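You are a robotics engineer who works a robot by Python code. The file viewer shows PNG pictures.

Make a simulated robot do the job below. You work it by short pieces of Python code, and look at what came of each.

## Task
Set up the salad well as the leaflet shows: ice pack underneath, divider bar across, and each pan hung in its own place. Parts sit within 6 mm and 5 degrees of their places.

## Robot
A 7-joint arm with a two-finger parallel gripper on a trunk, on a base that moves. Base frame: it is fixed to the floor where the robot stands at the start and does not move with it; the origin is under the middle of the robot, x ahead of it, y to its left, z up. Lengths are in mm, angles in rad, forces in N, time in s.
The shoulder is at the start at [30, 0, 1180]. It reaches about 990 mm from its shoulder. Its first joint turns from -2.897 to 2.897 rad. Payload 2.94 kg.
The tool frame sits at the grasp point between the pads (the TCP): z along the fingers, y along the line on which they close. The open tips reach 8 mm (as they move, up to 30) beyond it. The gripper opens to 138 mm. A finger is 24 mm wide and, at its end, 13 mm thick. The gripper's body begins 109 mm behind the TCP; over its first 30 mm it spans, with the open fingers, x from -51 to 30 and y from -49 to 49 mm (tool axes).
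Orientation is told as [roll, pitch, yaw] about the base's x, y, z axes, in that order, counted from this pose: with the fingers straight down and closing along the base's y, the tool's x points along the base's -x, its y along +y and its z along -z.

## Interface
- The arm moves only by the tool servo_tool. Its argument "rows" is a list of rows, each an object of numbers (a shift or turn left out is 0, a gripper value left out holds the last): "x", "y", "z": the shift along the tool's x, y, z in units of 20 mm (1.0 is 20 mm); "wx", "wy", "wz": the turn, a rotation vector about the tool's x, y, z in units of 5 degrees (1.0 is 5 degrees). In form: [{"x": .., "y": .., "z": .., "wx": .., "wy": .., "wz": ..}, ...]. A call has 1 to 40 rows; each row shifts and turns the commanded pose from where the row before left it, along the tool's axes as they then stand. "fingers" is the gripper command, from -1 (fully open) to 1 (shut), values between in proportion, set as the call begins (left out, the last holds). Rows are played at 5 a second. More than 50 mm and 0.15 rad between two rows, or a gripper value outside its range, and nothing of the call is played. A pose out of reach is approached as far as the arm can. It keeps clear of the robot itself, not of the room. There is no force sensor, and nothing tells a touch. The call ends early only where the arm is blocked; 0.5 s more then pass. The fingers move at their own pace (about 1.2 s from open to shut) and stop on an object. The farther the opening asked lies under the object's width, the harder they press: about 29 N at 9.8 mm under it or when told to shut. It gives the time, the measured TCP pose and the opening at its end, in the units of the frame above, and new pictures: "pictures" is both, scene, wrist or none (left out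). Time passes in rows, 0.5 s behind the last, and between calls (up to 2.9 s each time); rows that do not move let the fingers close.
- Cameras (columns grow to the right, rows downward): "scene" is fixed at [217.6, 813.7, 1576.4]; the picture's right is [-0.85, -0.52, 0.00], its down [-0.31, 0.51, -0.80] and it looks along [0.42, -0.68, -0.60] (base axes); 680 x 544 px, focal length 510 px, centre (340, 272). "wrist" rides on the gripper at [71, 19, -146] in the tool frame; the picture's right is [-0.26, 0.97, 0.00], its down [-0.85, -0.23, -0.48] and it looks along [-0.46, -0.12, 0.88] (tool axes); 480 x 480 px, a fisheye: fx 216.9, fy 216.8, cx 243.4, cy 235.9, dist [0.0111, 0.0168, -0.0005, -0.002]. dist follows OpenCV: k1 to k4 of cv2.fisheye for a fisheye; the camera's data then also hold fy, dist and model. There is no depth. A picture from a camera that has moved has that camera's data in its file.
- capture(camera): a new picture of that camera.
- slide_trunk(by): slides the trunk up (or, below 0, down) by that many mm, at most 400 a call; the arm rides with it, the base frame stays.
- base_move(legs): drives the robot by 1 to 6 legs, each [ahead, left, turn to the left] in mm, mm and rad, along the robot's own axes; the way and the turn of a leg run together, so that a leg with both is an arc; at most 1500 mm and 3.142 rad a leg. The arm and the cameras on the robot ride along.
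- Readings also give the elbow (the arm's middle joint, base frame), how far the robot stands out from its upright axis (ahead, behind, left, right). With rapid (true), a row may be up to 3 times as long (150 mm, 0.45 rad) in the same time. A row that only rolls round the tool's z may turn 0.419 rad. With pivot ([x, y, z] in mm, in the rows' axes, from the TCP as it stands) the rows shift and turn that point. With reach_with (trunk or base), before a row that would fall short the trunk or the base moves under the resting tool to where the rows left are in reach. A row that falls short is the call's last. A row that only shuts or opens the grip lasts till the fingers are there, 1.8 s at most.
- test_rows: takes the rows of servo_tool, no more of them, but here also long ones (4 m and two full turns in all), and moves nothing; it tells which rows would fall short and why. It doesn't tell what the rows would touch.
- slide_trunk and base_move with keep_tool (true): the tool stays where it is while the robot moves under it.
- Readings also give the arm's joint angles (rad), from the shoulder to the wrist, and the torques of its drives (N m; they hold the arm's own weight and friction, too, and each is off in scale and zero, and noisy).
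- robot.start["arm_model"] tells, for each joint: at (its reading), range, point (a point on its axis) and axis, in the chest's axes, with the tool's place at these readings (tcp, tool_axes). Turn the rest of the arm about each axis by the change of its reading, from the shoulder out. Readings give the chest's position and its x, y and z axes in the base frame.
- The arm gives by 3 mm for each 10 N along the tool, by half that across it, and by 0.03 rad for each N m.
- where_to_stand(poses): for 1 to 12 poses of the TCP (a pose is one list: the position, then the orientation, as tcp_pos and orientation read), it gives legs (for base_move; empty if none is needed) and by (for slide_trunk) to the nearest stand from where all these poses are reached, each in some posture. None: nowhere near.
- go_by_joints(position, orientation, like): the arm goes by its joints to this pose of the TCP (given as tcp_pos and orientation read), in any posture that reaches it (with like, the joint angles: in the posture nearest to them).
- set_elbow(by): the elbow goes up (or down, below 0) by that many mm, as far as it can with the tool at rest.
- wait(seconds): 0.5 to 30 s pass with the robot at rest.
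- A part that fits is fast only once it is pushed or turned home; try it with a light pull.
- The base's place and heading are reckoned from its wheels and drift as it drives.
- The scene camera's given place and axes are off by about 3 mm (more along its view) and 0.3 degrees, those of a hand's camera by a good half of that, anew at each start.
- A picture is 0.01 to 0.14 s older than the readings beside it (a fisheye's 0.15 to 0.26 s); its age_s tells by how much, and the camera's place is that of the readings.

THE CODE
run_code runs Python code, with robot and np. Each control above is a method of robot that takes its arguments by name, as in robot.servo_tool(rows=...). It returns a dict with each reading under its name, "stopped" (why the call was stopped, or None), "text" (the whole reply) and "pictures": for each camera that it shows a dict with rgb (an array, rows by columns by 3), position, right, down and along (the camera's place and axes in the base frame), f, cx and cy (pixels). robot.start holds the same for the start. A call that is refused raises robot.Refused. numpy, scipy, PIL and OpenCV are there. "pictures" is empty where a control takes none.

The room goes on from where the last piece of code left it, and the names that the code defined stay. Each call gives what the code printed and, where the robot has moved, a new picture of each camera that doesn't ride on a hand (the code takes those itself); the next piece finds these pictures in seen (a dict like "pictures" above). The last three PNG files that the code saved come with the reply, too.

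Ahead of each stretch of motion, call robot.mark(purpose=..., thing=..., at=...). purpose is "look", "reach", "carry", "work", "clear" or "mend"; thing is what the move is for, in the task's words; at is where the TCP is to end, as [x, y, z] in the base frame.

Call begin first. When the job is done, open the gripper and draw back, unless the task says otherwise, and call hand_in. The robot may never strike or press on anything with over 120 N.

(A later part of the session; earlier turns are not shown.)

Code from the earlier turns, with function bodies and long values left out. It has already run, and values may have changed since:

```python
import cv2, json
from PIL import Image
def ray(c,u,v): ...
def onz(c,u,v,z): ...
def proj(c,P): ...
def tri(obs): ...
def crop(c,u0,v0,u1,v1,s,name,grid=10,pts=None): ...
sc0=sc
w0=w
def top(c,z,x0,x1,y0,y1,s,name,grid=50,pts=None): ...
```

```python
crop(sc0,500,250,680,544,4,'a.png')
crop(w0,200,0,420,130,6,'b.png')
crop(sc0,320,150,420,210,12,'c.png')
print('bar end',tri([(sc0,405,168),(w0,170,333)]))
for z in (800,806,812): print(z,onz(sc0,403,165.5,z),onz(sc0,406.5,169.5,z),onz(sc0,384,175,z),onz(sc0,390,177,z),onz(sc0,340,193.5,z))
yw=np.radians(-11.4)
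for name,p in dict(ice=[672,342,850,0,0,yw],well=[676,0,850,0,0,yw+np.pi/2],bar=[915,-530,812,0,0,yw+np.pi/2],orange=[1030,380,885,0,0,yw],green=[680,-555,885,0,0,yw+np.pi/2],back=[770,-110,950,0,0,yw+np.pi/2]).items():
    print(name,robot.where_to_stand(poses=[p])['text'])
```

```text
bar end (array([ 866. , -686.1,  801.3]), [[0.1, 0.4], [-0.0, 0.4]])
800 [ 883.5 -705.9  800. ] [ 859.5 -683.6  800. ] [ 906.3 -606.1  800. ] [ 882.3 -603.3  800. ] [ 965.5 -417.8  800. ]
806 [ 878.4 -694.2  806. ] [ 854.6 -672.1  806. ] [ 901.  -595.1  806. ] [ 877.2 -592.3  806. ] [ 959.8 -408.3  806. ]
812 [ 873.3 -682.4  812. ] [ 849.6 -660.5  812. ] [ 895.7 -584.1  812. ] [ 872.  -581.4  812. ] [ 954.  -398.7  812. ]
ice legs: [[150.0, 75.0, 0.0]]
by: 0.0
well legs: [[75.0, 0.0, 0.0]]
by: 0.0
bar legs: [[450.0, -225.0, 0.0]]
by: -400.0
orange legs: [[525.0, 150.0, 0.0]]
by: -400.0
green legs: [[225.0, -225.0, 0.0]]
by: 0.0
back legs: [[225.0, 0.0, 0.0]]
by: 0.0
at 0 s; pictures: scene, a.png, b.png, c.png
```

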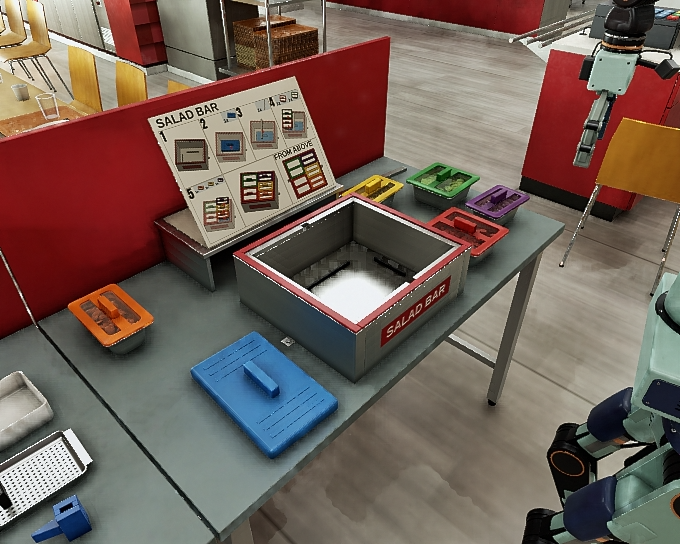

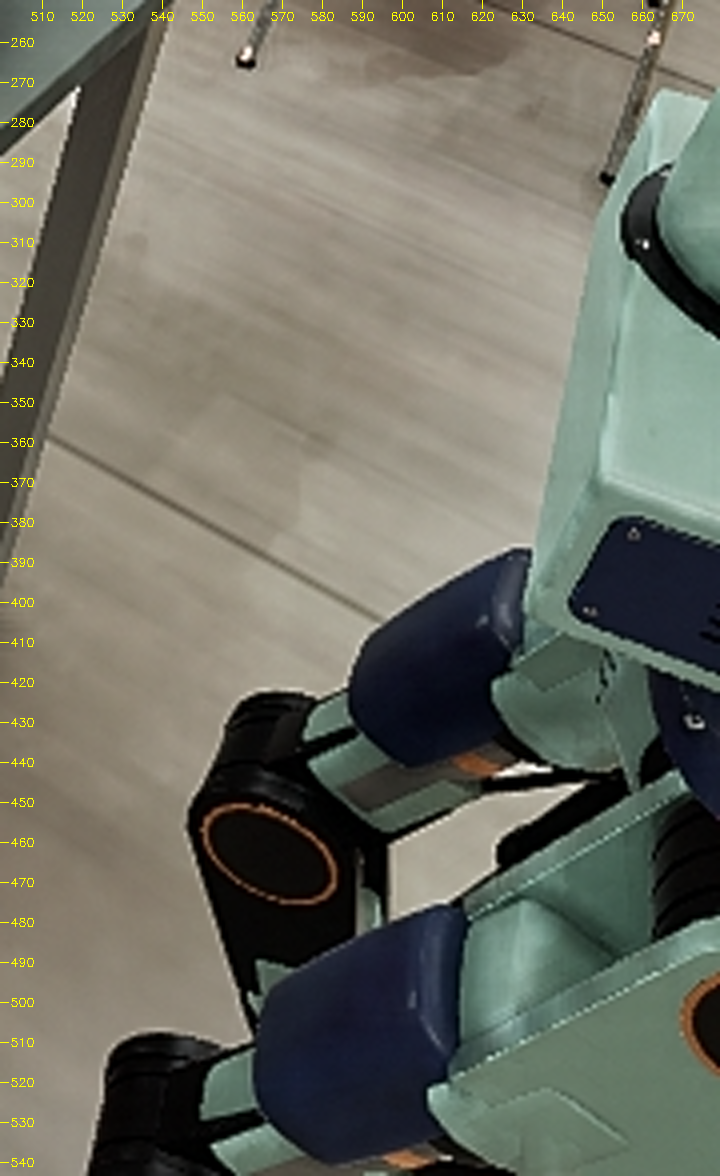

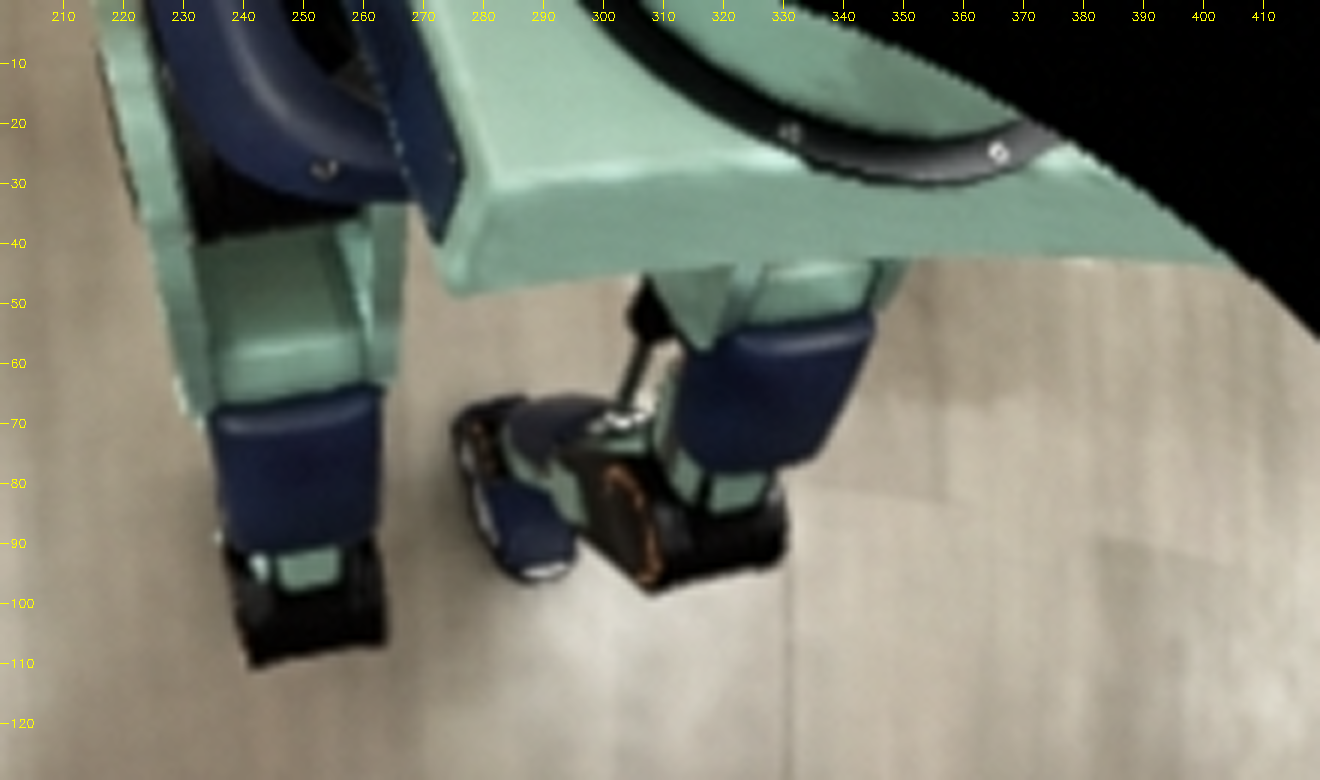

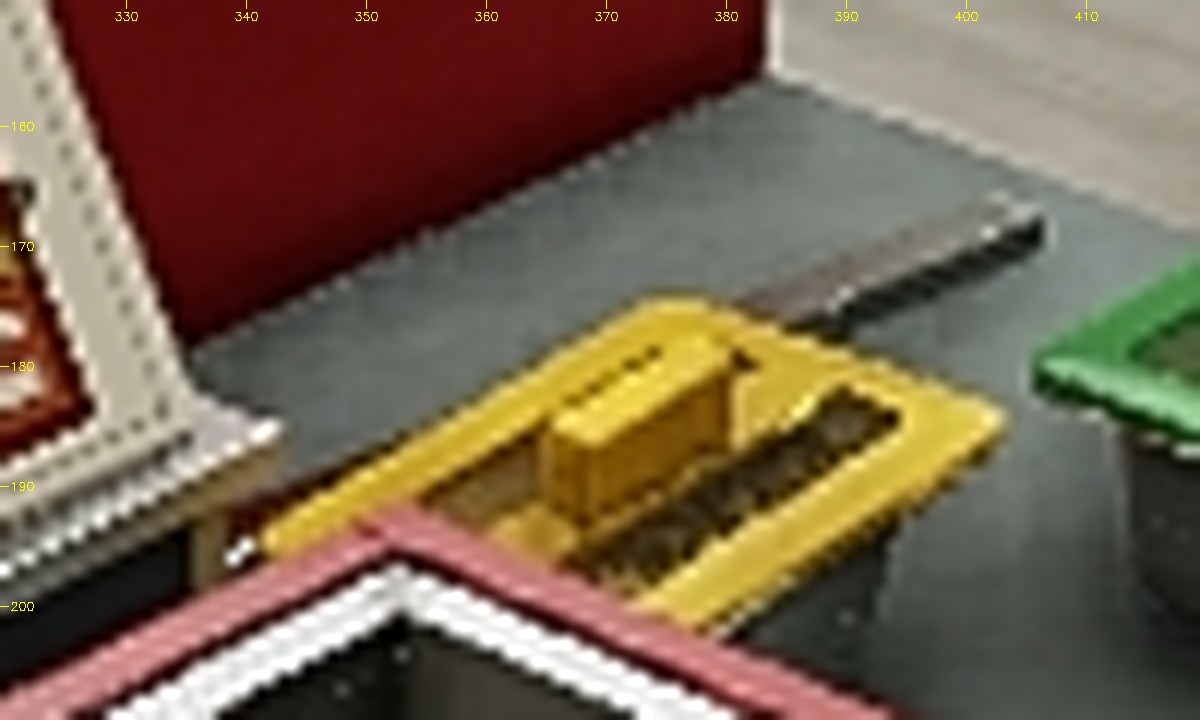

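```python
print('chest top FR',tri([(sc0,664,273),(w0,282,29)]))
print('R pad top R',tri([(sc0,628,387),(w0,235,68)]))
print('R pad top L',tri([(sc0,625,412),(w0,262,65)]))
print('R pad bot L',tri([(sc0,590,432),(w0,261,89)]))
print('R knee',tri([(sc0,547,455),(w0,264,106)]))
print('L pad top R',tri([(sc0,610,476),(w0,320,55)]))
print('L pad top L',tri([(sc0,608,512),(w0,344,53)]))
print('L knee',tri([(sc0,528,512),(w0,308,98)]))
print('chest bottom FL on x=100:',[onz(sc0,632,402,z) for z in (800,850,900,950)])
print('chest top FL:',[onz(sc0,650,368,z) for z in (900,950,1000,1040)])
print('table legs',onz(sc0,492,404,0),onz(sc0,520,330,400))
print('table edge lower', [onz(sc0,563,231,z) for z in (750,770,780)], onz(sc0,565,224,800), onz(sc0,219,535,800))
for (u,v) in [(388,37),(384,156),(0,142),(0,336),(148,118),(295,76),(336,185),(209,248),(343,186),(204,255),(212,290),(166,262),(154,222)]:
    print((u,v),[onz(sc0,u,v,z) for z in (800,900,1100,1200)])
```

```text
chest top FR (array([  96.4, -100.9, 1032.1]), [[3.6, -0.1], [1.1, 3.6]])
R pad top R (array([  50.3, -161.8,  692.1]), [[5.7, 0.8], [1.4, 3.5]])
R pad top L (array([ 52.1, -87.6, 687.1]), [[2.5, 0.5], [0.5, 1.5]])
R pad bot L (array([ 98.8, -95.8, 576. ]), [[-0.5, -0.1], [-0.1, -0.3]])
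R knee (array([155.5, -86.4, 447.9]), [[2.4, 0.9], [0.4, 1.4]])
L pad top R (array([ 52.1,  86.5, 687.3]), [[5.1, 1.3], [0.7, 2.7]])
L pad top L (array([ 47.7, 164.8, 688.3]), [[3.2, 1.0], [0.3, 1.6]])
L knee (array([157.5,  90.2, 457.1]), [[2.6, 1.2], [0.3, 1.4]])
chest bottom FL on x=100: [array([ 69.1,  -3.7, 800. ]), array([ 78.7,  48.9, 850. ]), array([ 88.3, 101.6, 900. ]), array([ 97.8, 154.2, 950. ])]
chest top FL: [array([ 70.8,   4. , 900. ]), array([ 81.6,  63.9, 950. ]), array([  92.5,  123.7, 1000. ]), array([ 101.2,  171.6, 1040. ])]
table legs [ 371.3 -557.8    0. ] [ 348.9 -555.5  400. ]
table edge lower [array([ 319.1, -644.9,  750. ]), array([ 316.7, -609.6,  770. ]), array([ 315.4, -592. ,  780. ])] [ 316.3 -598.5  800. ] [566.2 588.6 800. ]
(388, 37) [array([ 1796.2, -2382.5,   800. ]), array([ 1592.9, -1970.8,   900. ]), array([ 1186.2, -1147.5,  1100. ]), array([ 982.9, -735.8, 1200. ])]
(384, 156) [array([ 976.4, -741.5,  800. ]), array([ 878.6, -541.2,  900. ]), array([ 683.2, -140.6, 1100. ]), array([ 585.5,   59.7, 1200. ])]
(0, 142) [array([2284. ,  -93.7,  800. ]), array([2017.8,   23.2,  900. ]), array([1485.5,  256.9, 1100. ]), array([1219.4,  373.8, 1200. ])]
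(0, 336) [array([1260.3,  514. ,  800. ]), array([1126. ,  552.6,  900. ]), array([ 857.4,  629.8, 1100. ]), array([ 723.1,  668.4, 1200. ])]
(148, 118) [array([1998.5, -563.3,  800. ]), array([1769.1, -385.9,  900. ]), array([1310.4,  -31.2, 1100. ]), array([1081. ,  146.1, 1200. ])]
(295, 76) [array([ 1816.3, -1372.4,   800. ]), array([ 1610.3, -1090.9,   900. ]), array([1198.5, -527.7, 1100. ]), array([ 992.6, -246.1, 1200. ])]
(336, 185) [array([1006.7, -460.3,  800. ]), array([ 905. , -296.2,  900. ]), array([ 701.8,   31.9, 1100. ]), array([ 600.1,  196. , 1200. ])]
(209, 248) [array([1107.9,   26.7,  800. ]), array([993.3, 128.1, 900. ]), array([ 763.9,  330.8, 1100. ]), array([ 649.2,  432.2, 1200. ])]
(343, 186) [array([ 983.6, -466.2,  800. ]), array([ 884.9, -301.4,  900. ]), array([ 687.6,   28.3, 1100. ]), array([ 588.9,  193.2, 1200. ])]
(204, 255) [array([1096.5,   58. ,  800. ]), array([983.3, 155.4, 900. ]), array([ 756.9,  350. , 1100. ]), array([ 643.7,  447.4, 1200. ])]
(212, 290) [array([977.3, 157. , 800. ]), array([879.5, 241.6, 900. ]), array([ 683.8,  410.7, 1100. ]), array([ 585.9,  495.3, 1200. ])]
(166, 262) [array([1158.5,  132.7,  800. ]), array([1037.3,  220.4,  900. ]), array([ 795. ,  395.8, 1100. ]), array([ 673.8,  483.5, 1200. ])]
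(154, 222) [array([1336.8,    9.9,  800. ]), array([1192.7,  113.4,  900. ]), array([ 904.4,  320.5, 1100. ]), array([ 760.2,  424. , 1200. ])]
at 0 s; pictures: none, as the robot has not moved
```

```python
from scipy.spatial.transform import Rotation as Rot, Slerp
R0=np.diag([-1.,1,-1])
def Rof(o): return Rot.from_euler('xyz',o).as_matrix()@R0
def oof(R): return Rot.from_matrix(R@R0.T).as_euler('xyz')
def mkrows(p,R,poses):
    rows=[]
    for q,S in poses:
        d=R.T@(np.array(q,float)-p)/20; wv=Rot.from_matrix(R.T@S).as_rotvec()/np.radians(5)
        rows.append(dict(x=float(d[0]),y=float(d[1]),z=float(d[2]),wx=float(wv[0]),wy=float(wv[1]),wz=float(wv[2])))
        p,R=np.array(q,float),S
    return rows
st=robot.start
p0=np.array(st['tcp_pos']); Rs=Rof(st['orientation'])
for x in (600,680,710,730,750):
    r=robot.test_rows(rows=mkrows(p0,Rs,[([x,0,900],Rof([0,0,0]))]))
    print(x,r['text'],'\n')
print(r.keys())
for z in (800,750,700):
  for x in (330,260,200):
    r=robot.test_rows(rows=mkrows(p0,Rs,[([420,0,1000],Rof([0,0,0])),([420,0,z],Rof([0,0,0])),([x,0,z],Rof([0,0,0]))]))
    print(x,z,r['text'],'\n')
```

```text
600 every row is in reach 

680 every row is in reach 

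710 every row is in reach 

730 every row is in reach 

750 would fall short: row 1 (row 1: the arm is stretched; short by 8.0 mm and 0.0 rad; no clear posture reaches the last pose from here; it does with the base 100.0 mm ahead and 0.0 to the left; it does with the tool turned by [0.0, -0.262, 0.0] rad about the base axes; with reach_with the robot looks for a place from which the rows are in reach) 

dict_keys(['stopped', 'text', 'would fall short', 'pictures'])
330 800 every row is in reach 

260 800 would fall short: row 3 (row 3: joint 4 at its end (1 is at the shoulder); short by 17.0 mm and 0.0 rad; the last pose is in reach with the trunk moved by 50.0 mm; with reach_with the robot looks for a place from which the rows are in reach) 

200 800 would fall short: row 3 (row 3: joint 4 at its end (1 is at the shoulder); short by 76.0 mm and 0.0 rad; the last pose is in reach with the trunk moved by -350.0 mm; with reach_with the robot looks for a place from which the rows are in reach) 

330 750 every row is in reach 

260 750 every row is in reach 

200 750 would fall short: row 3 (row 3: joint 4 at its end (1 is at the shoulder); short by 45.0 mm and 0.0 rad; the last pose is in reach with the trunk moved by 50.0 mm; with reach_with the robot looks for a place from which the rows are in reach) 

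330 700 every row is in reach 

260 700 every row is in reach 

200 700 every row is in reach
at 0 s; pictures: scene
```

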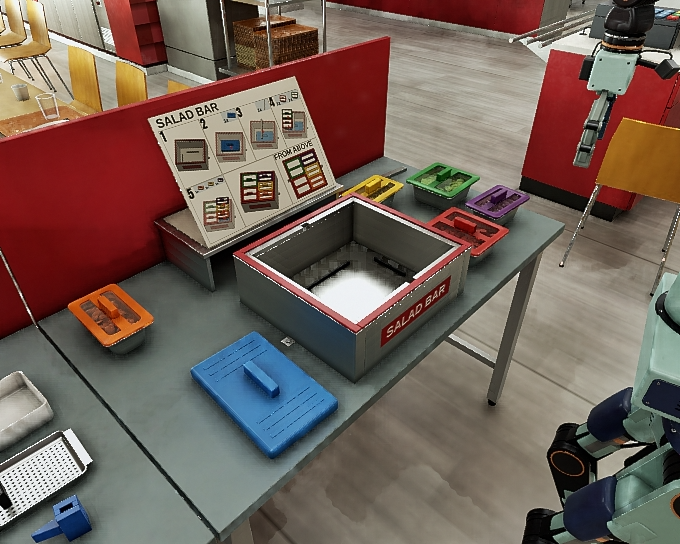

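```python
for z in (650,550,450,350,300):
  for x in (260,200,150):
    r=robot.test_rows(rows=mkrows(p0,Rs,[([420,0,1000],Rof([0,0,0])),([380,0,max(z,400)],Rof([0,0,0])),([x,0,z],Rof([0,0,0]))]))
    print(x,z,r['text'][:170])
for z in (700,750):
  for x in (180,160,140,120):
    r=robot.test_rows(rows=mkrows(p0,Rs,[([420,0,1000],Rof([0,0,0])),([380,0,z-60],Rof([0,0,0])),([x,0,z-60],Rof([0,0,0]))]))
    print(x,z-60,r['text'][:170])
```

```text
260 650 every row is in reach
200 650 every row is in reach
150 650 would fall short: row 3 (row 3: the arm would meet the robot's body; short by 49.0 mm and 0.0 rad; no clear posture reaches the last pose from here; it does with the base
260 550 every row is in reach
200 550 would fall short: row 3 (row 3: the arm would meet the robot's body; short by 54.0 mm and 0.0 rad; no clear posture reaches the last pose from here; it does with the base
150 550 would fall short: row 3 (row 3: the arm would meet the robot's body; short by 104.0 mm and 0.0 rad; no clear posture reaches the last pose from here; it does with the bas
260 450 every row is in reach
200 450 would fall short: row 3 (row 3: the arm would meet the robot's body; short by 53.0 mm and 0.0 rad; no clear posture reaches the last pose from here; it does with the base
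150 450 would fall short: row 3 (row 3: the arm would meet the robot's body; short by 104.0 mm and 0.0 rad; no clear posture reaches the last pose from here; it does with the bas
260 350 would fall short: row 3 (row 3: the arm would meet the robot's body; short by 53.0 mm and 0.0 rad; no clear posture reaches the last pose from here; it does with the base
200 350 would fall short: row 3 (row 3: the arm would meet the robot's body; short by 112.0 mm and 0.0 rad; no clear posture reaches the last pose from here; it does with the bas
150 350 would fall short: row 3 (row 3: the arm would meet the robot's body; short by 163.0 mm and 0.0 rad; no clear posture reaches the last pose from here; it does with the bas
260 300 would fall short: row 3 (row 3: joint 2 at its end (1 is at the shoulder); short by 88.0 mm and 0.0 rad; no clear posture reaches the last pose from here; it does with th
200 300 would fall short: row 3 (row 3: joint 2 at its end (1 is at the shoulder); short by 123.0 mm and 0.0 rad; no clear posture reaches the last pose from here; it does with t
150 300 would fall short: row 3 (row 3: the arm would meet the robot's body; short by 172.0 mm and 0.0 rad; no clear posture reaches the last pose from here; it does with the bas
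180 640 would fall short: row 3 (row 3: the arm would meet the robot's body; short by 17.0 mm and 0.0 rad; no clear posture reaches the last pose from here; it does with the base
160 640 would fall short: row 3 (row 3: the arm would meet the robot's body; short by 39.0 mm and 0.0 rad; no clear posture reaches the last pose from here; it does with the base
140 640 would fall short: row 3 (row 3: the arm would meet the robot's body; short by 57.0 mm and 0.0 rad; no clear posture reaches the last pose from here; it does with the base
120 640 would fall short: row 3 (row 3: the arm would meet the robot's body; short by 79.0 mm and 0.0 rad; no clear posture reaches the last pose from here; it does with the base
180 690 would fall short: row 3 (row 3: the arm would meet the robot's body; short by 17.0 mm and 0.0 rad; no clear posture reaches the last pose from here; it does with the base
160 690 would fall short: row 3 (row 3: the arm would meet the robot's body; short by 37.0 mm and 0.0 rad; no clear posture reaches the last pose from here; it does with the base
140 690 would fall short: row 3 (row 3: the arm would meet the robot's body; short by 57.0 mm and 0.0 rad; no clear posture reaches the last pose from here; it does with the base
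120 690 would fall short: row 3 (row 3: the arm would meet the robot's body; short by 77.0 mm and 0.0 rad; no clear posture reaches the last pose from here; it does with the base
at 0 s; pictures: scene
```

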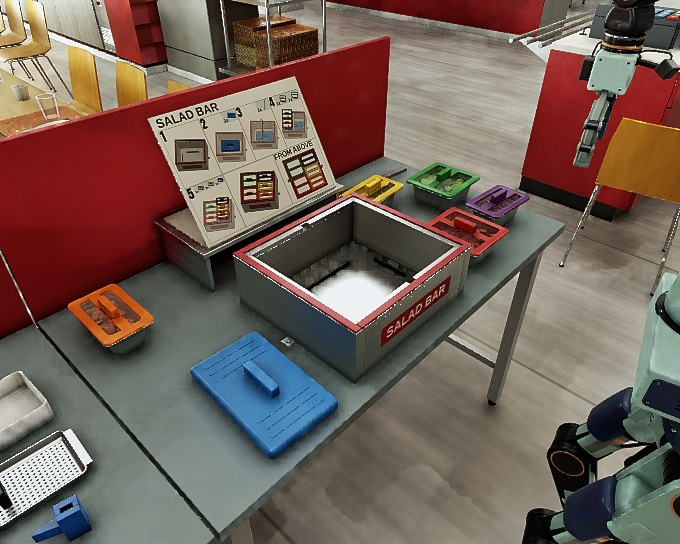

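```python
PSI=np.radians(-11.4)
def uv2xy(u,v,z=None):
    x=np.cos(PSI)*u-np.sin(PSI)*v; y=np.sin(PSI)*u+np.cos(PSI)*v
    return np.array([x,y]) if z is None else np.array([x,y,z])
def xy2uv(p):
    p=np.asarray(p,float); q=p.copy()
    q[...,0]=np.cos(PSI)*p[...,0]+np.sin(PSI)*p[...,1]; q[...,1]=-np.sin(PSI)*p[...,0]+np.cos(PSI)*p[...,1]
    return q
shots={}
def fixsc(c):
    c=dict(c); c['cx']=339.5; c['cy']=271.5; return c
def snap(name,r):
    wv=robot.capture(camera='wrist')['pictures']['wrist']; sv=fixsc(robot.capture(camera='scene')['pictures']['scene'])
    shots[name]=dict(w=wv,s=sv,p=np.array(r['tcp_pos']),R=Rof(r['orientation']),gap=r['finger_gap'],q=r['joint angles'],tq=r['joint torques'])
    return wv,sv
shots['start']=dict(w=w0,s=sc0,p=p0,R=Rs,gap=138.2)
robot.mark(purpose='reach',thing='ice pack',at=[672,342,860])
last=robot.base_move(legs=[[201,0,float(PSI)]])
print(last['text'])
w1,s1=snap('S0',last)
Image.fromarray(w1['rgb']).resize((1200,1200),Image.LANCZOS).save('a.png')
```

```text
time_s: 1.9
tcp_pos: [437.4, -280.3, 1186.7]
orientation: [-0.001, -0.001, -0.205]
finger_gap: 138.2
joint angles: [-0.382, -0.23, -0.92, 2.033, -0.192, 1.253, -0.464]
joint torques: [-0.06, -2.11, 1.74, -7.73, 0.0, 0.07, -0.02]
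elbow: [172.1, -63.9, 1536.1]
trunk travel left (down, up): [-400.0, 54.0]
robot x, y, heading: [200.2, -20.6, -0.204]
stands out: [338.0, 283.0, 283.0, 301.0]
chest position: [198.5, -19.1, 1179.5]
chest axes: [[0.9793, -0.2022, -0.0002], [0.2022, 0.9793, 0.0], [0.0002, -0.0001, 1.0]]
at 2 s; pictures: scene, a.png
```

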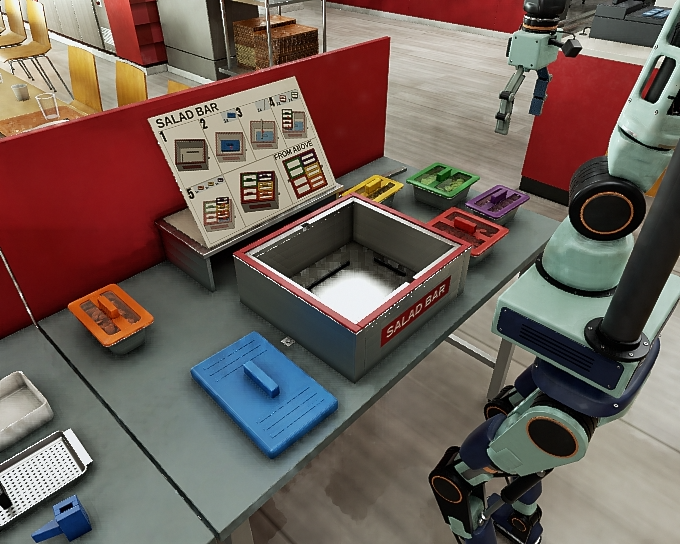

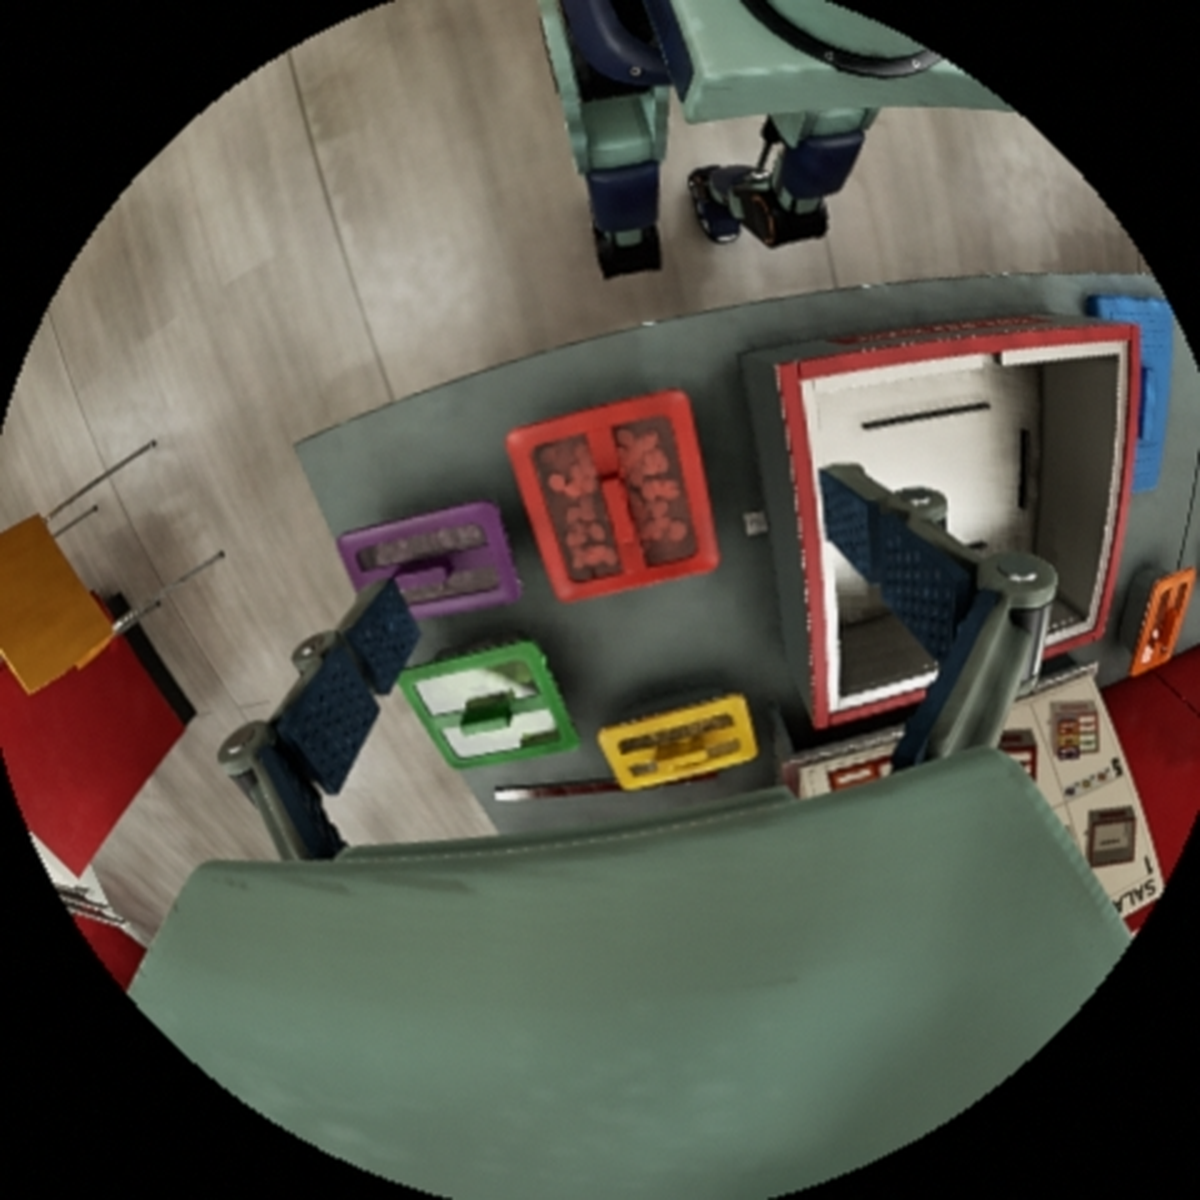

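```python
def Ryaw(a): return Rof([0,0,a])
def fing(gap): return float(np.clip(1-2*gap/138.2,-1,1))
def plan(p,R,wps,step=45,astep=0.13,blend=40,ease_in=True,end_step=12):
    """smooth polyline through wps [(pos,R)], returns poses per row"""
    P=[np.array(p,float)]+[np.array(w[0],float) for w in wps]; Rr=[R]+[w[1] for w in wps]
    L=[max(np.linalg.norm(P[i+1]-P[i]),Rot.from_matrix(Rr[i].T@Rr[i+1]).magnitude()*step/astep,1e-6) for i in range(len(wps))]
    S=np.concatenate([[0],np.cumsum(L)]); sl=Slerp(S,Rot.from_matrix(Rr))
    def lin(s): return np.array([np.interp(s,S,[q[k] for q in P]) for k in range(3)])
    def at(s):
        b=min(blend,s,S[-1]-s)
        ss=np.linspace(s-b,s+b,9) if b>0 else [s]
        ss=np.clip(ss,0,S[-1])
        return np.mean([lin(t) for t in ss],0), sl(ss).mean().as_matrix()
    # speed profile
    n=1
    while True:
        k=np.arange(n); v=np.minimum(step,np.minimum(step*0.4*(k+1) if ease_in else step,end_step*(1+0.9*(n-1-k))))
        if v.sum()>=S[-1]-1e-9: break
        n+=1
    s=np.cumsum(v)/v.sum()*S[-1]
    return [at(min(t,S[-1])) for t in s]
cmd=None
def cur():
    return np.array(last['tcp_pos'],float),Rof(last['orientation'])
def go(wps,gap=None,f=None,test=True,frm=None,pre=0,dry=False,**kw):
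    global last,cmd
    p,R=frm if frm is not None else cur()
    poses=plan(p,R,wps,**kw); rows=[{} for _ in range(pre)]+mkrows(p,R,poses)
    rows=[r if r else dict(x=0.0) for r in rows]
    assert len(rows)<=40,len(rows)
    if test:
        t=robot.test_rows(rows=rows)
        if t['would fall short'] or dry:
            print('TEST',len(rows),t['text']); return None
    a={}
    if gap is not None: a['fingers']=fing(gap)
    if f is not None: a['fingers']=f
    last=robot.servo_tool(rows=rows,**a)
    cmd=(np.array(wps[-1][0],float),wps[-1][1])
    p,R=cur()
    print(len(rows),'rows; t',last['time_s'],'stopped',last['stopped'],'tcp',p,'uv',xy2uv(p),'err',p-cmd[0],'aerr deg',np.degrees(Rot.from_matrix(R@cmd[1].T).as_rotvec()).round(2).tolist(),'gap',last['finger_gap'])
    print(' q',last['joint angles'],'tq',last['joint torques'],'chest',last['chest position'])
    return last
def show(c,name='a.png',s=2.5): Image.fromarray(c['rgb']).resize((int(c['rgb'].shape[1]*s),int(c['rgb'].shape[0]*s)),Image.LANCZOS).save(name)
robot.mark(purpose='reach',thing='ice pack',at=[672,342,860])
go([(uv2xy(600,140,1085),Ryaw(PSI))],end_step=20)
w2,s2=snap('overwell',last); show(w2)
```

```text
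Traceback (most recent call last):
  File "code11", line 47, in <module>
    go([(uv2xy(600,140,1085),Ryaw(PSI))],end_step=20)
    ~~^^^^^^^^^^^^^^^^^^^^^^^^^^^^^^^^^^^^^^^^^^^^^^^
  File "code11", line 34, in go
    if t['would fall short'] or dry:
       ~^^^^^^^^^^^^^^^^^^^^
KeyError: 'would fall short'
at 2 s; pictures: scene
```

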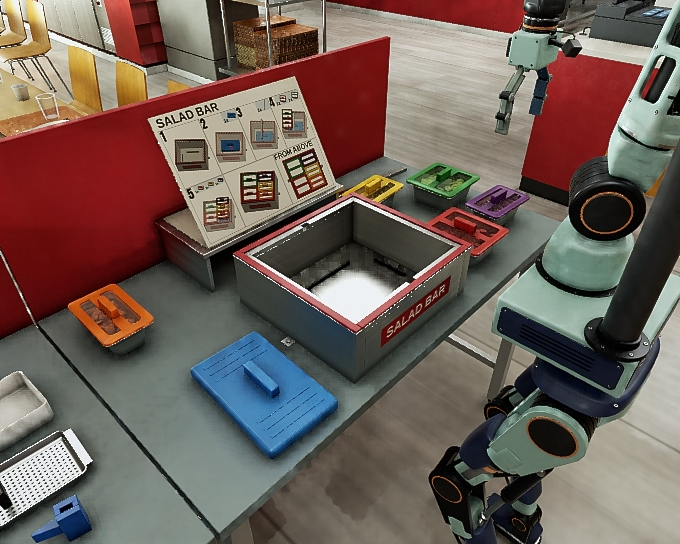

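```python
def go(wps,gap=None,f=None,test=True,frm=None,pre=0,dry=False,**kw):
    global last,cmd
    p,R=frm if frm is not None else cur()
    poses=plan(p,R,wps,**kw); rows=[dict(x=0.0) for _ in range(pre)]+mkrows(p,R,poses)
    assert len(rows)<=40,len(rows)
    if test:
        t=robot.test_rows(rows=rows)
        if 'every row is in reach' not in t['text'] or dry:
            print('TEST',len(rows),t['text']); return None
    a={}
    if gap is not None: a['fingers']=fing(gap)
    if f is not None: a['fingers']=f
    last=robot.servo_tool(rows=rows,**a)
    cmd=(np.array(wps[-1][0],float),wps[-1][1])
    p,R=cur()
    print(len(rows),'rows; t',last['time_s'],'stopped',last['stopped'],'tcp',p,'uv',xy2uv(p),'err',p-cmd[0],'aerr deg',np.degrees(Rot.from_matrix(R@cmd[1].T).as_rotvec()).round(2).tolist(),'gap',last['finger_gap'])
    print(' q',last['joint angles'],'tq',last['joint torques'],'chest',last['chest position'])
    return last
robot.mark(purpose='reach',thing='ice pack',at=[672,342,860])
go([(uv2xy(600,140,1085),Ryaw(PSI))],end_step=20)
w2,s2=snap('overwell',last); show(w2)
```

```text
10 rows; t 4.4 stopped None tcp [ 615.1   18.4 1083.4] uv [ 599.3  139.6 1083.4] err [-0.7 -0.2 -1.6] aerr deg [-0.04, 0.07, 0.11] gap 138.2
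 q [-0.658, 0.154, -0.367, 2.049, 0.065, 0.949, 0.251] tq [0.28, -11.13, -0.72, -6.98, 0.11, 0.02, -0.09] chest [198.9, -19.2, 1179.5]
at 4 s; pictures: scene, a.png
```

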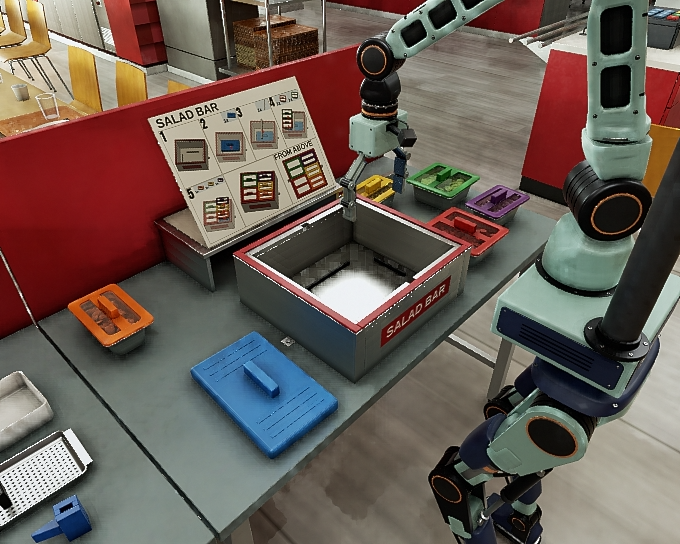

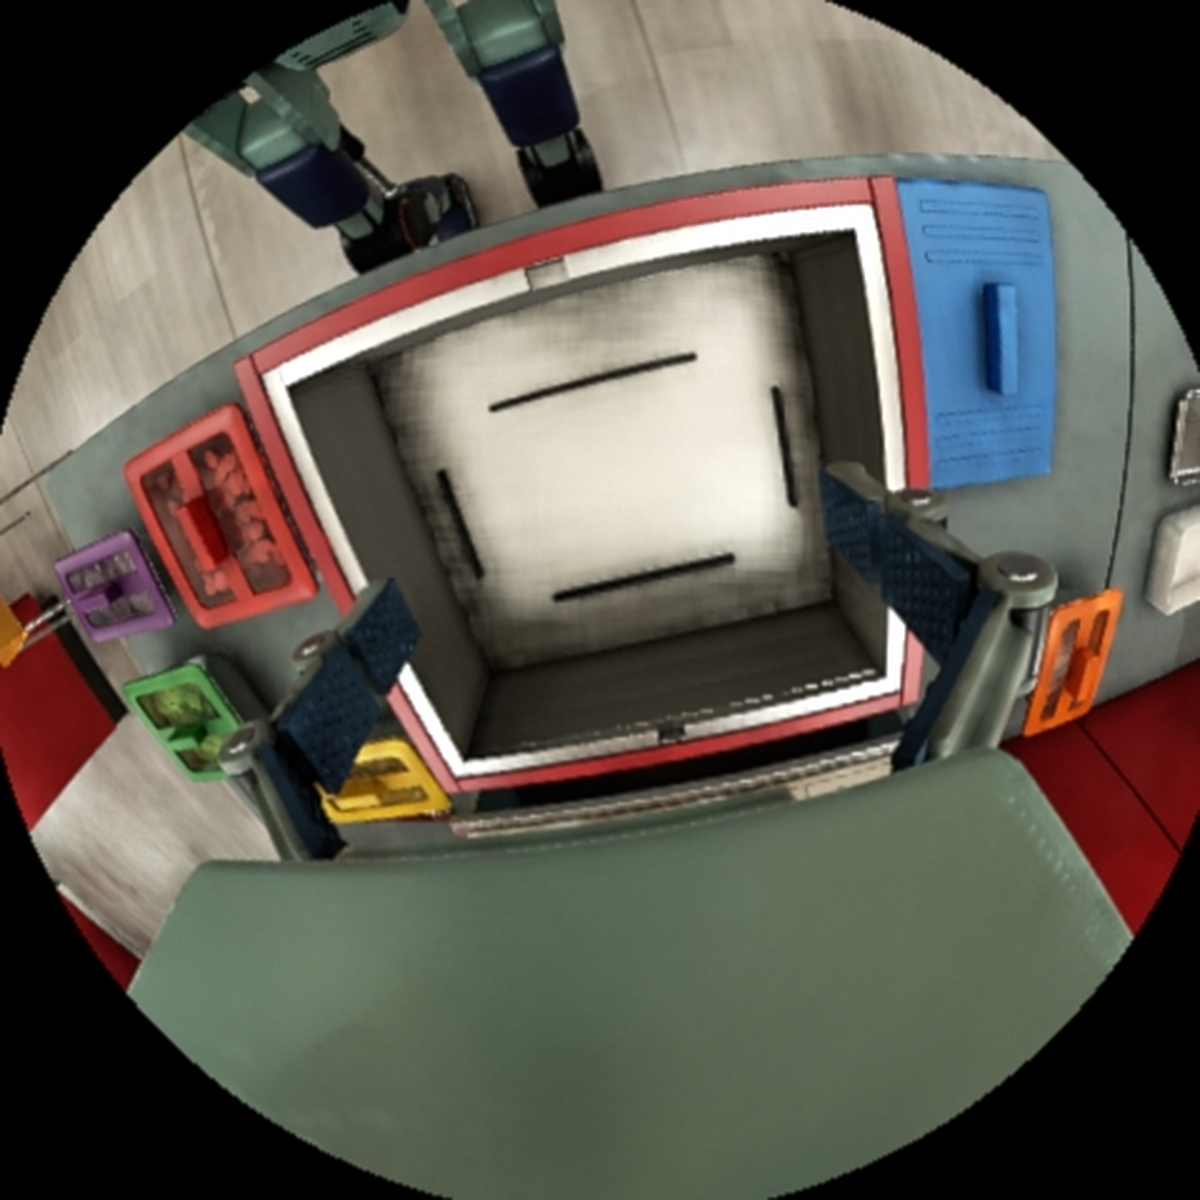

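```python
def topuv(c,z,u0,u1,v0,v1,s,name=None,grid=20,pts=None,lines=None):
    us=u1-np.arange(int((u1-u0)*s))/s; vs=v1-np.arange(int((v1-v0)*s))/s
    U,V=np.meshgrid(us,vs,indexing='ij')
    X=np.cos(PSI)*U-np.sin(PSI)*V; Y=np.sin(PSI)*U+np.cos(PSI)*V
    p=proj(c,np.stack([X,Y,np.full_like(X,z)],-1)).astype(np.float32)
    im=cv2.remap(c['rgb'],p[...,0],p[...,1],cv2.INTER_CUBIC)
    if grid:
        for x in range(int(np.ceil(u0/grid)*grid),int(u1),grid):
            r=int(round((u1-x)*s)); cv2.line(im,(0,r),(10,r),(255,255,0),1); cv2.putText(im,str(x),(12,r+4),0,.4,(255,255,0),1)
            for y in range(int(np.ceil(v0/grid)*grid),int(v1),grid):
                cv2.drawMarker(im,(int(round((v1-y)*s)),r),(0,200,255),cv2.MARKER_CROSS,3,1)
        for y in range(int(np.ceil(v0/grid)*grid),int(v1),grid):
            q=int(round((v1-y)*s)); cv2.line(im,(q,0),(q,10),(255,255,0),1); cv2.putText(im,str(y),(q-12,22),0,.4,(255,255,0),1)
    T=lambda P:(int(round((v1-P[1])*s*16)),int(round((u1-P[0])*s*16)))
    if pts is not None:
        for P in pts: cv2.drawMarker(im,(T(P)[0]//16,T(P)[1]//16),(0,255,255),cv2.MARKER_CROSS,12,1)
    if lines is not None:
        for a,b in lines: cv2.line(im,T(a),T(b),(0,255,255),1,cv2.LINE_AA,4)
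    if name: Image.fromarray(im).save(name)
    return im
_=topuv(w2,936,460,880,-90,360,3,'a.png')
_=topuv(w1,936,460,880,-90,360,3,'b.png')
_=topuv(w2,808,440,860,-60,600,2,'c.png')
```

```text
at 4 s; pictures: a.png, b.png, c.png
```

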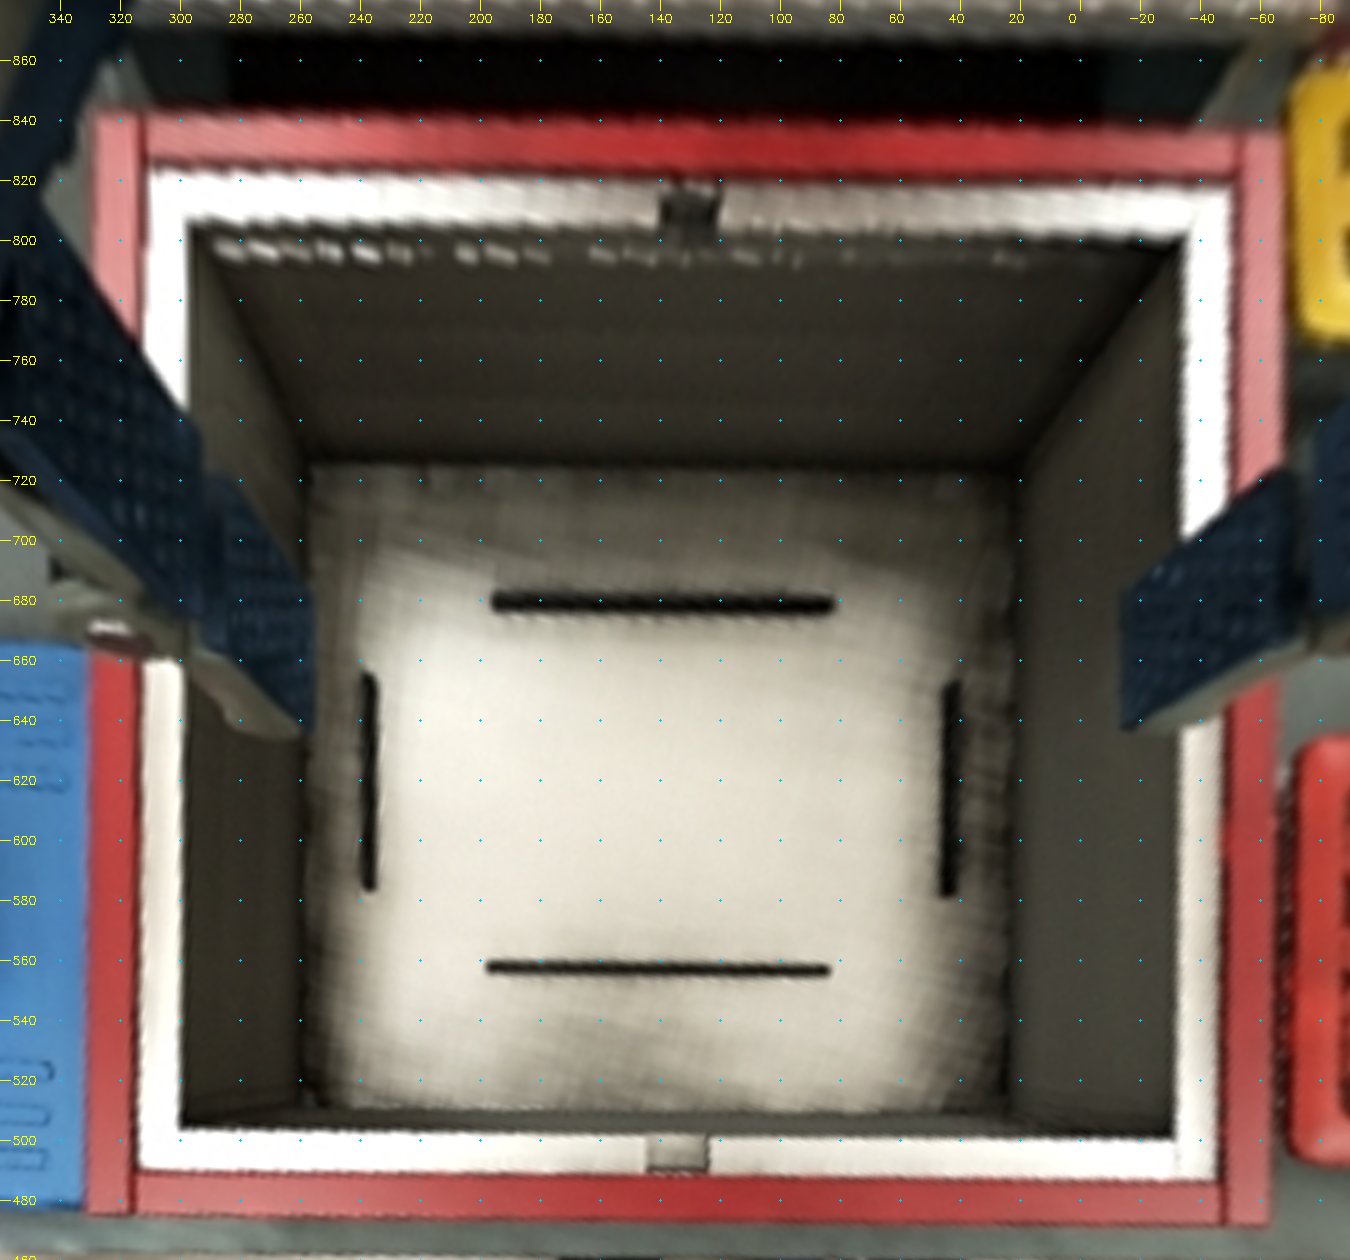

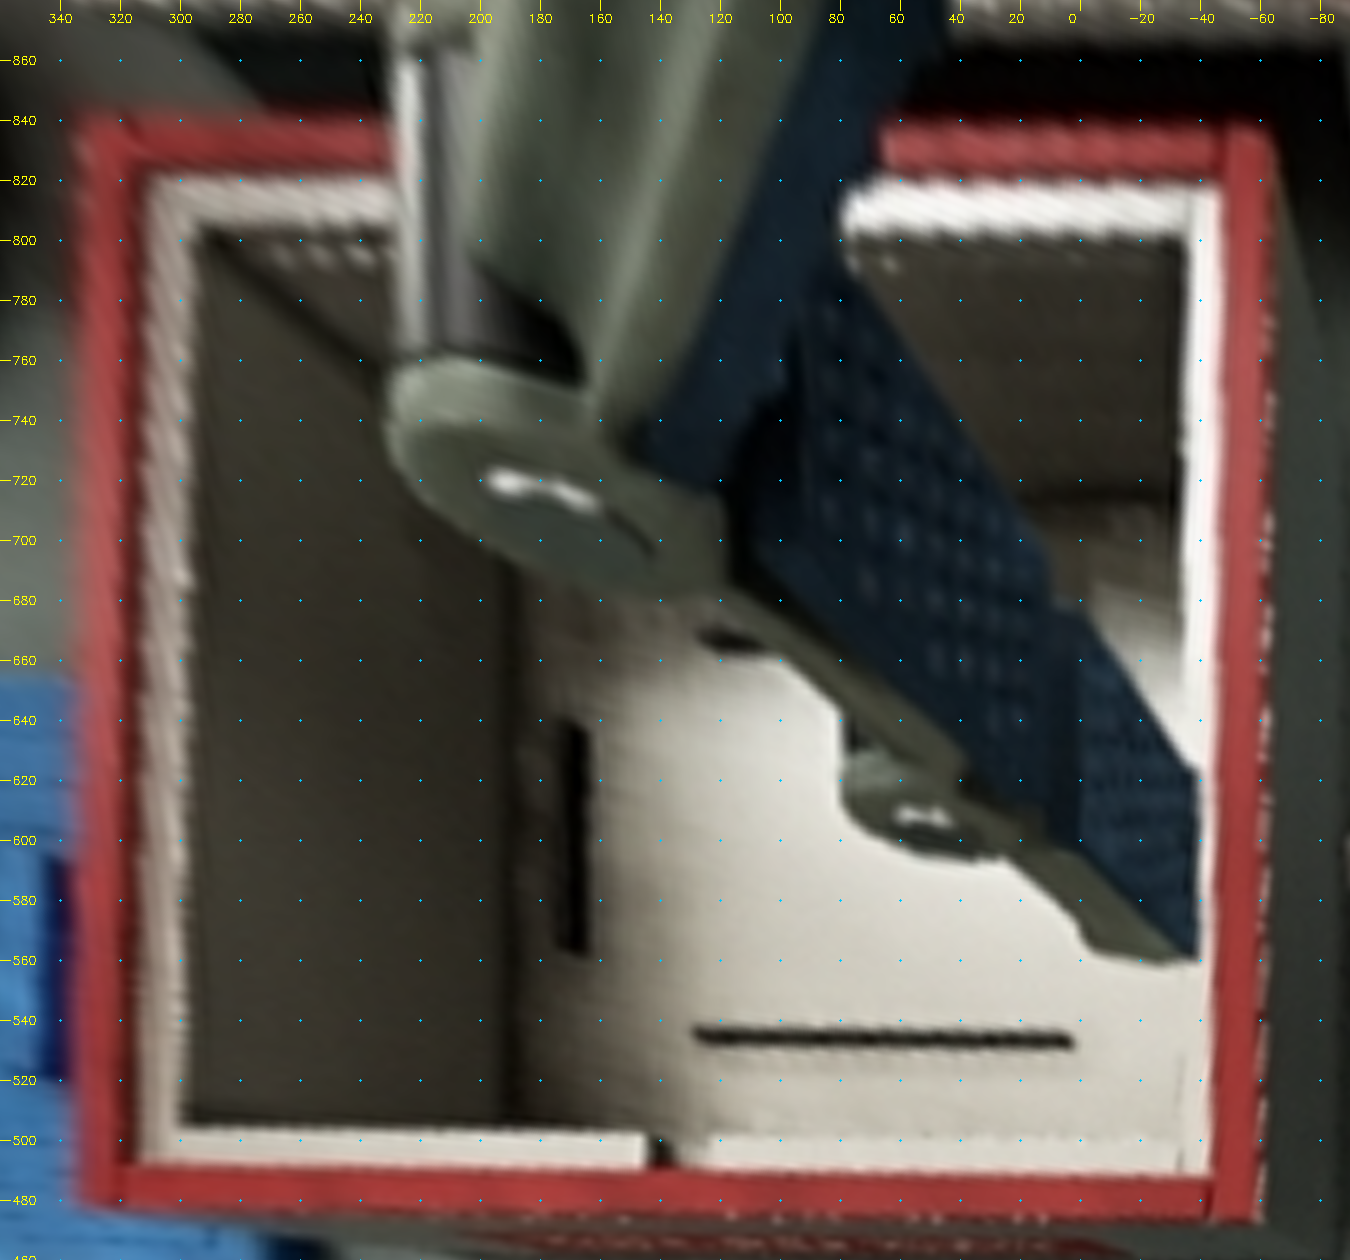

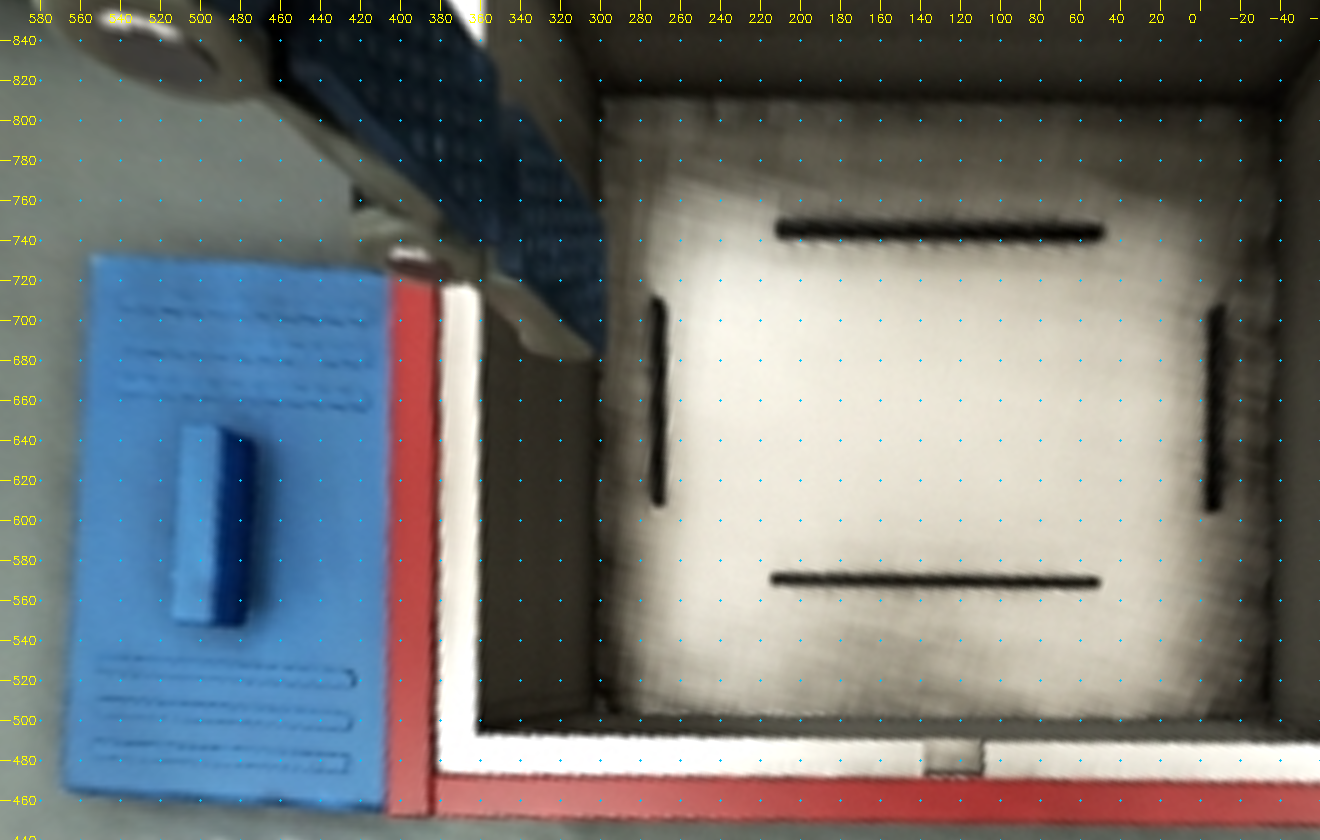

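```python
YI=PSI+np.radians(-2.0)
go([(uv2xy(592,440,1020),Ryaw(YI)),(uv2xy(590,467,925),Ryaw(YI))],gap=52,blend=60)
w3,s3=snap('icehover',last); show(w3)
crop(s3,180,200,360,470,4,'b.png')
```

```text
12 rows; t 7.4 stopped None tcp [671.3 342.1 925.7] uv [590.4 468.  925.7] err [0.6 0.9 0.7] aerr deg [0.28, -0.07, 0.28] gap 52.4
 q [-1.037, 0.834, -0.216, 1.456, 0.211, 0.871, 0.78] tq [0.05, -20.97, -1.69, -6.5, 0.05, -0.03, -0.1] chest [198.9, -19.2, 1179.6]
at 7 s; pictures: scene, a.png, b.png
```

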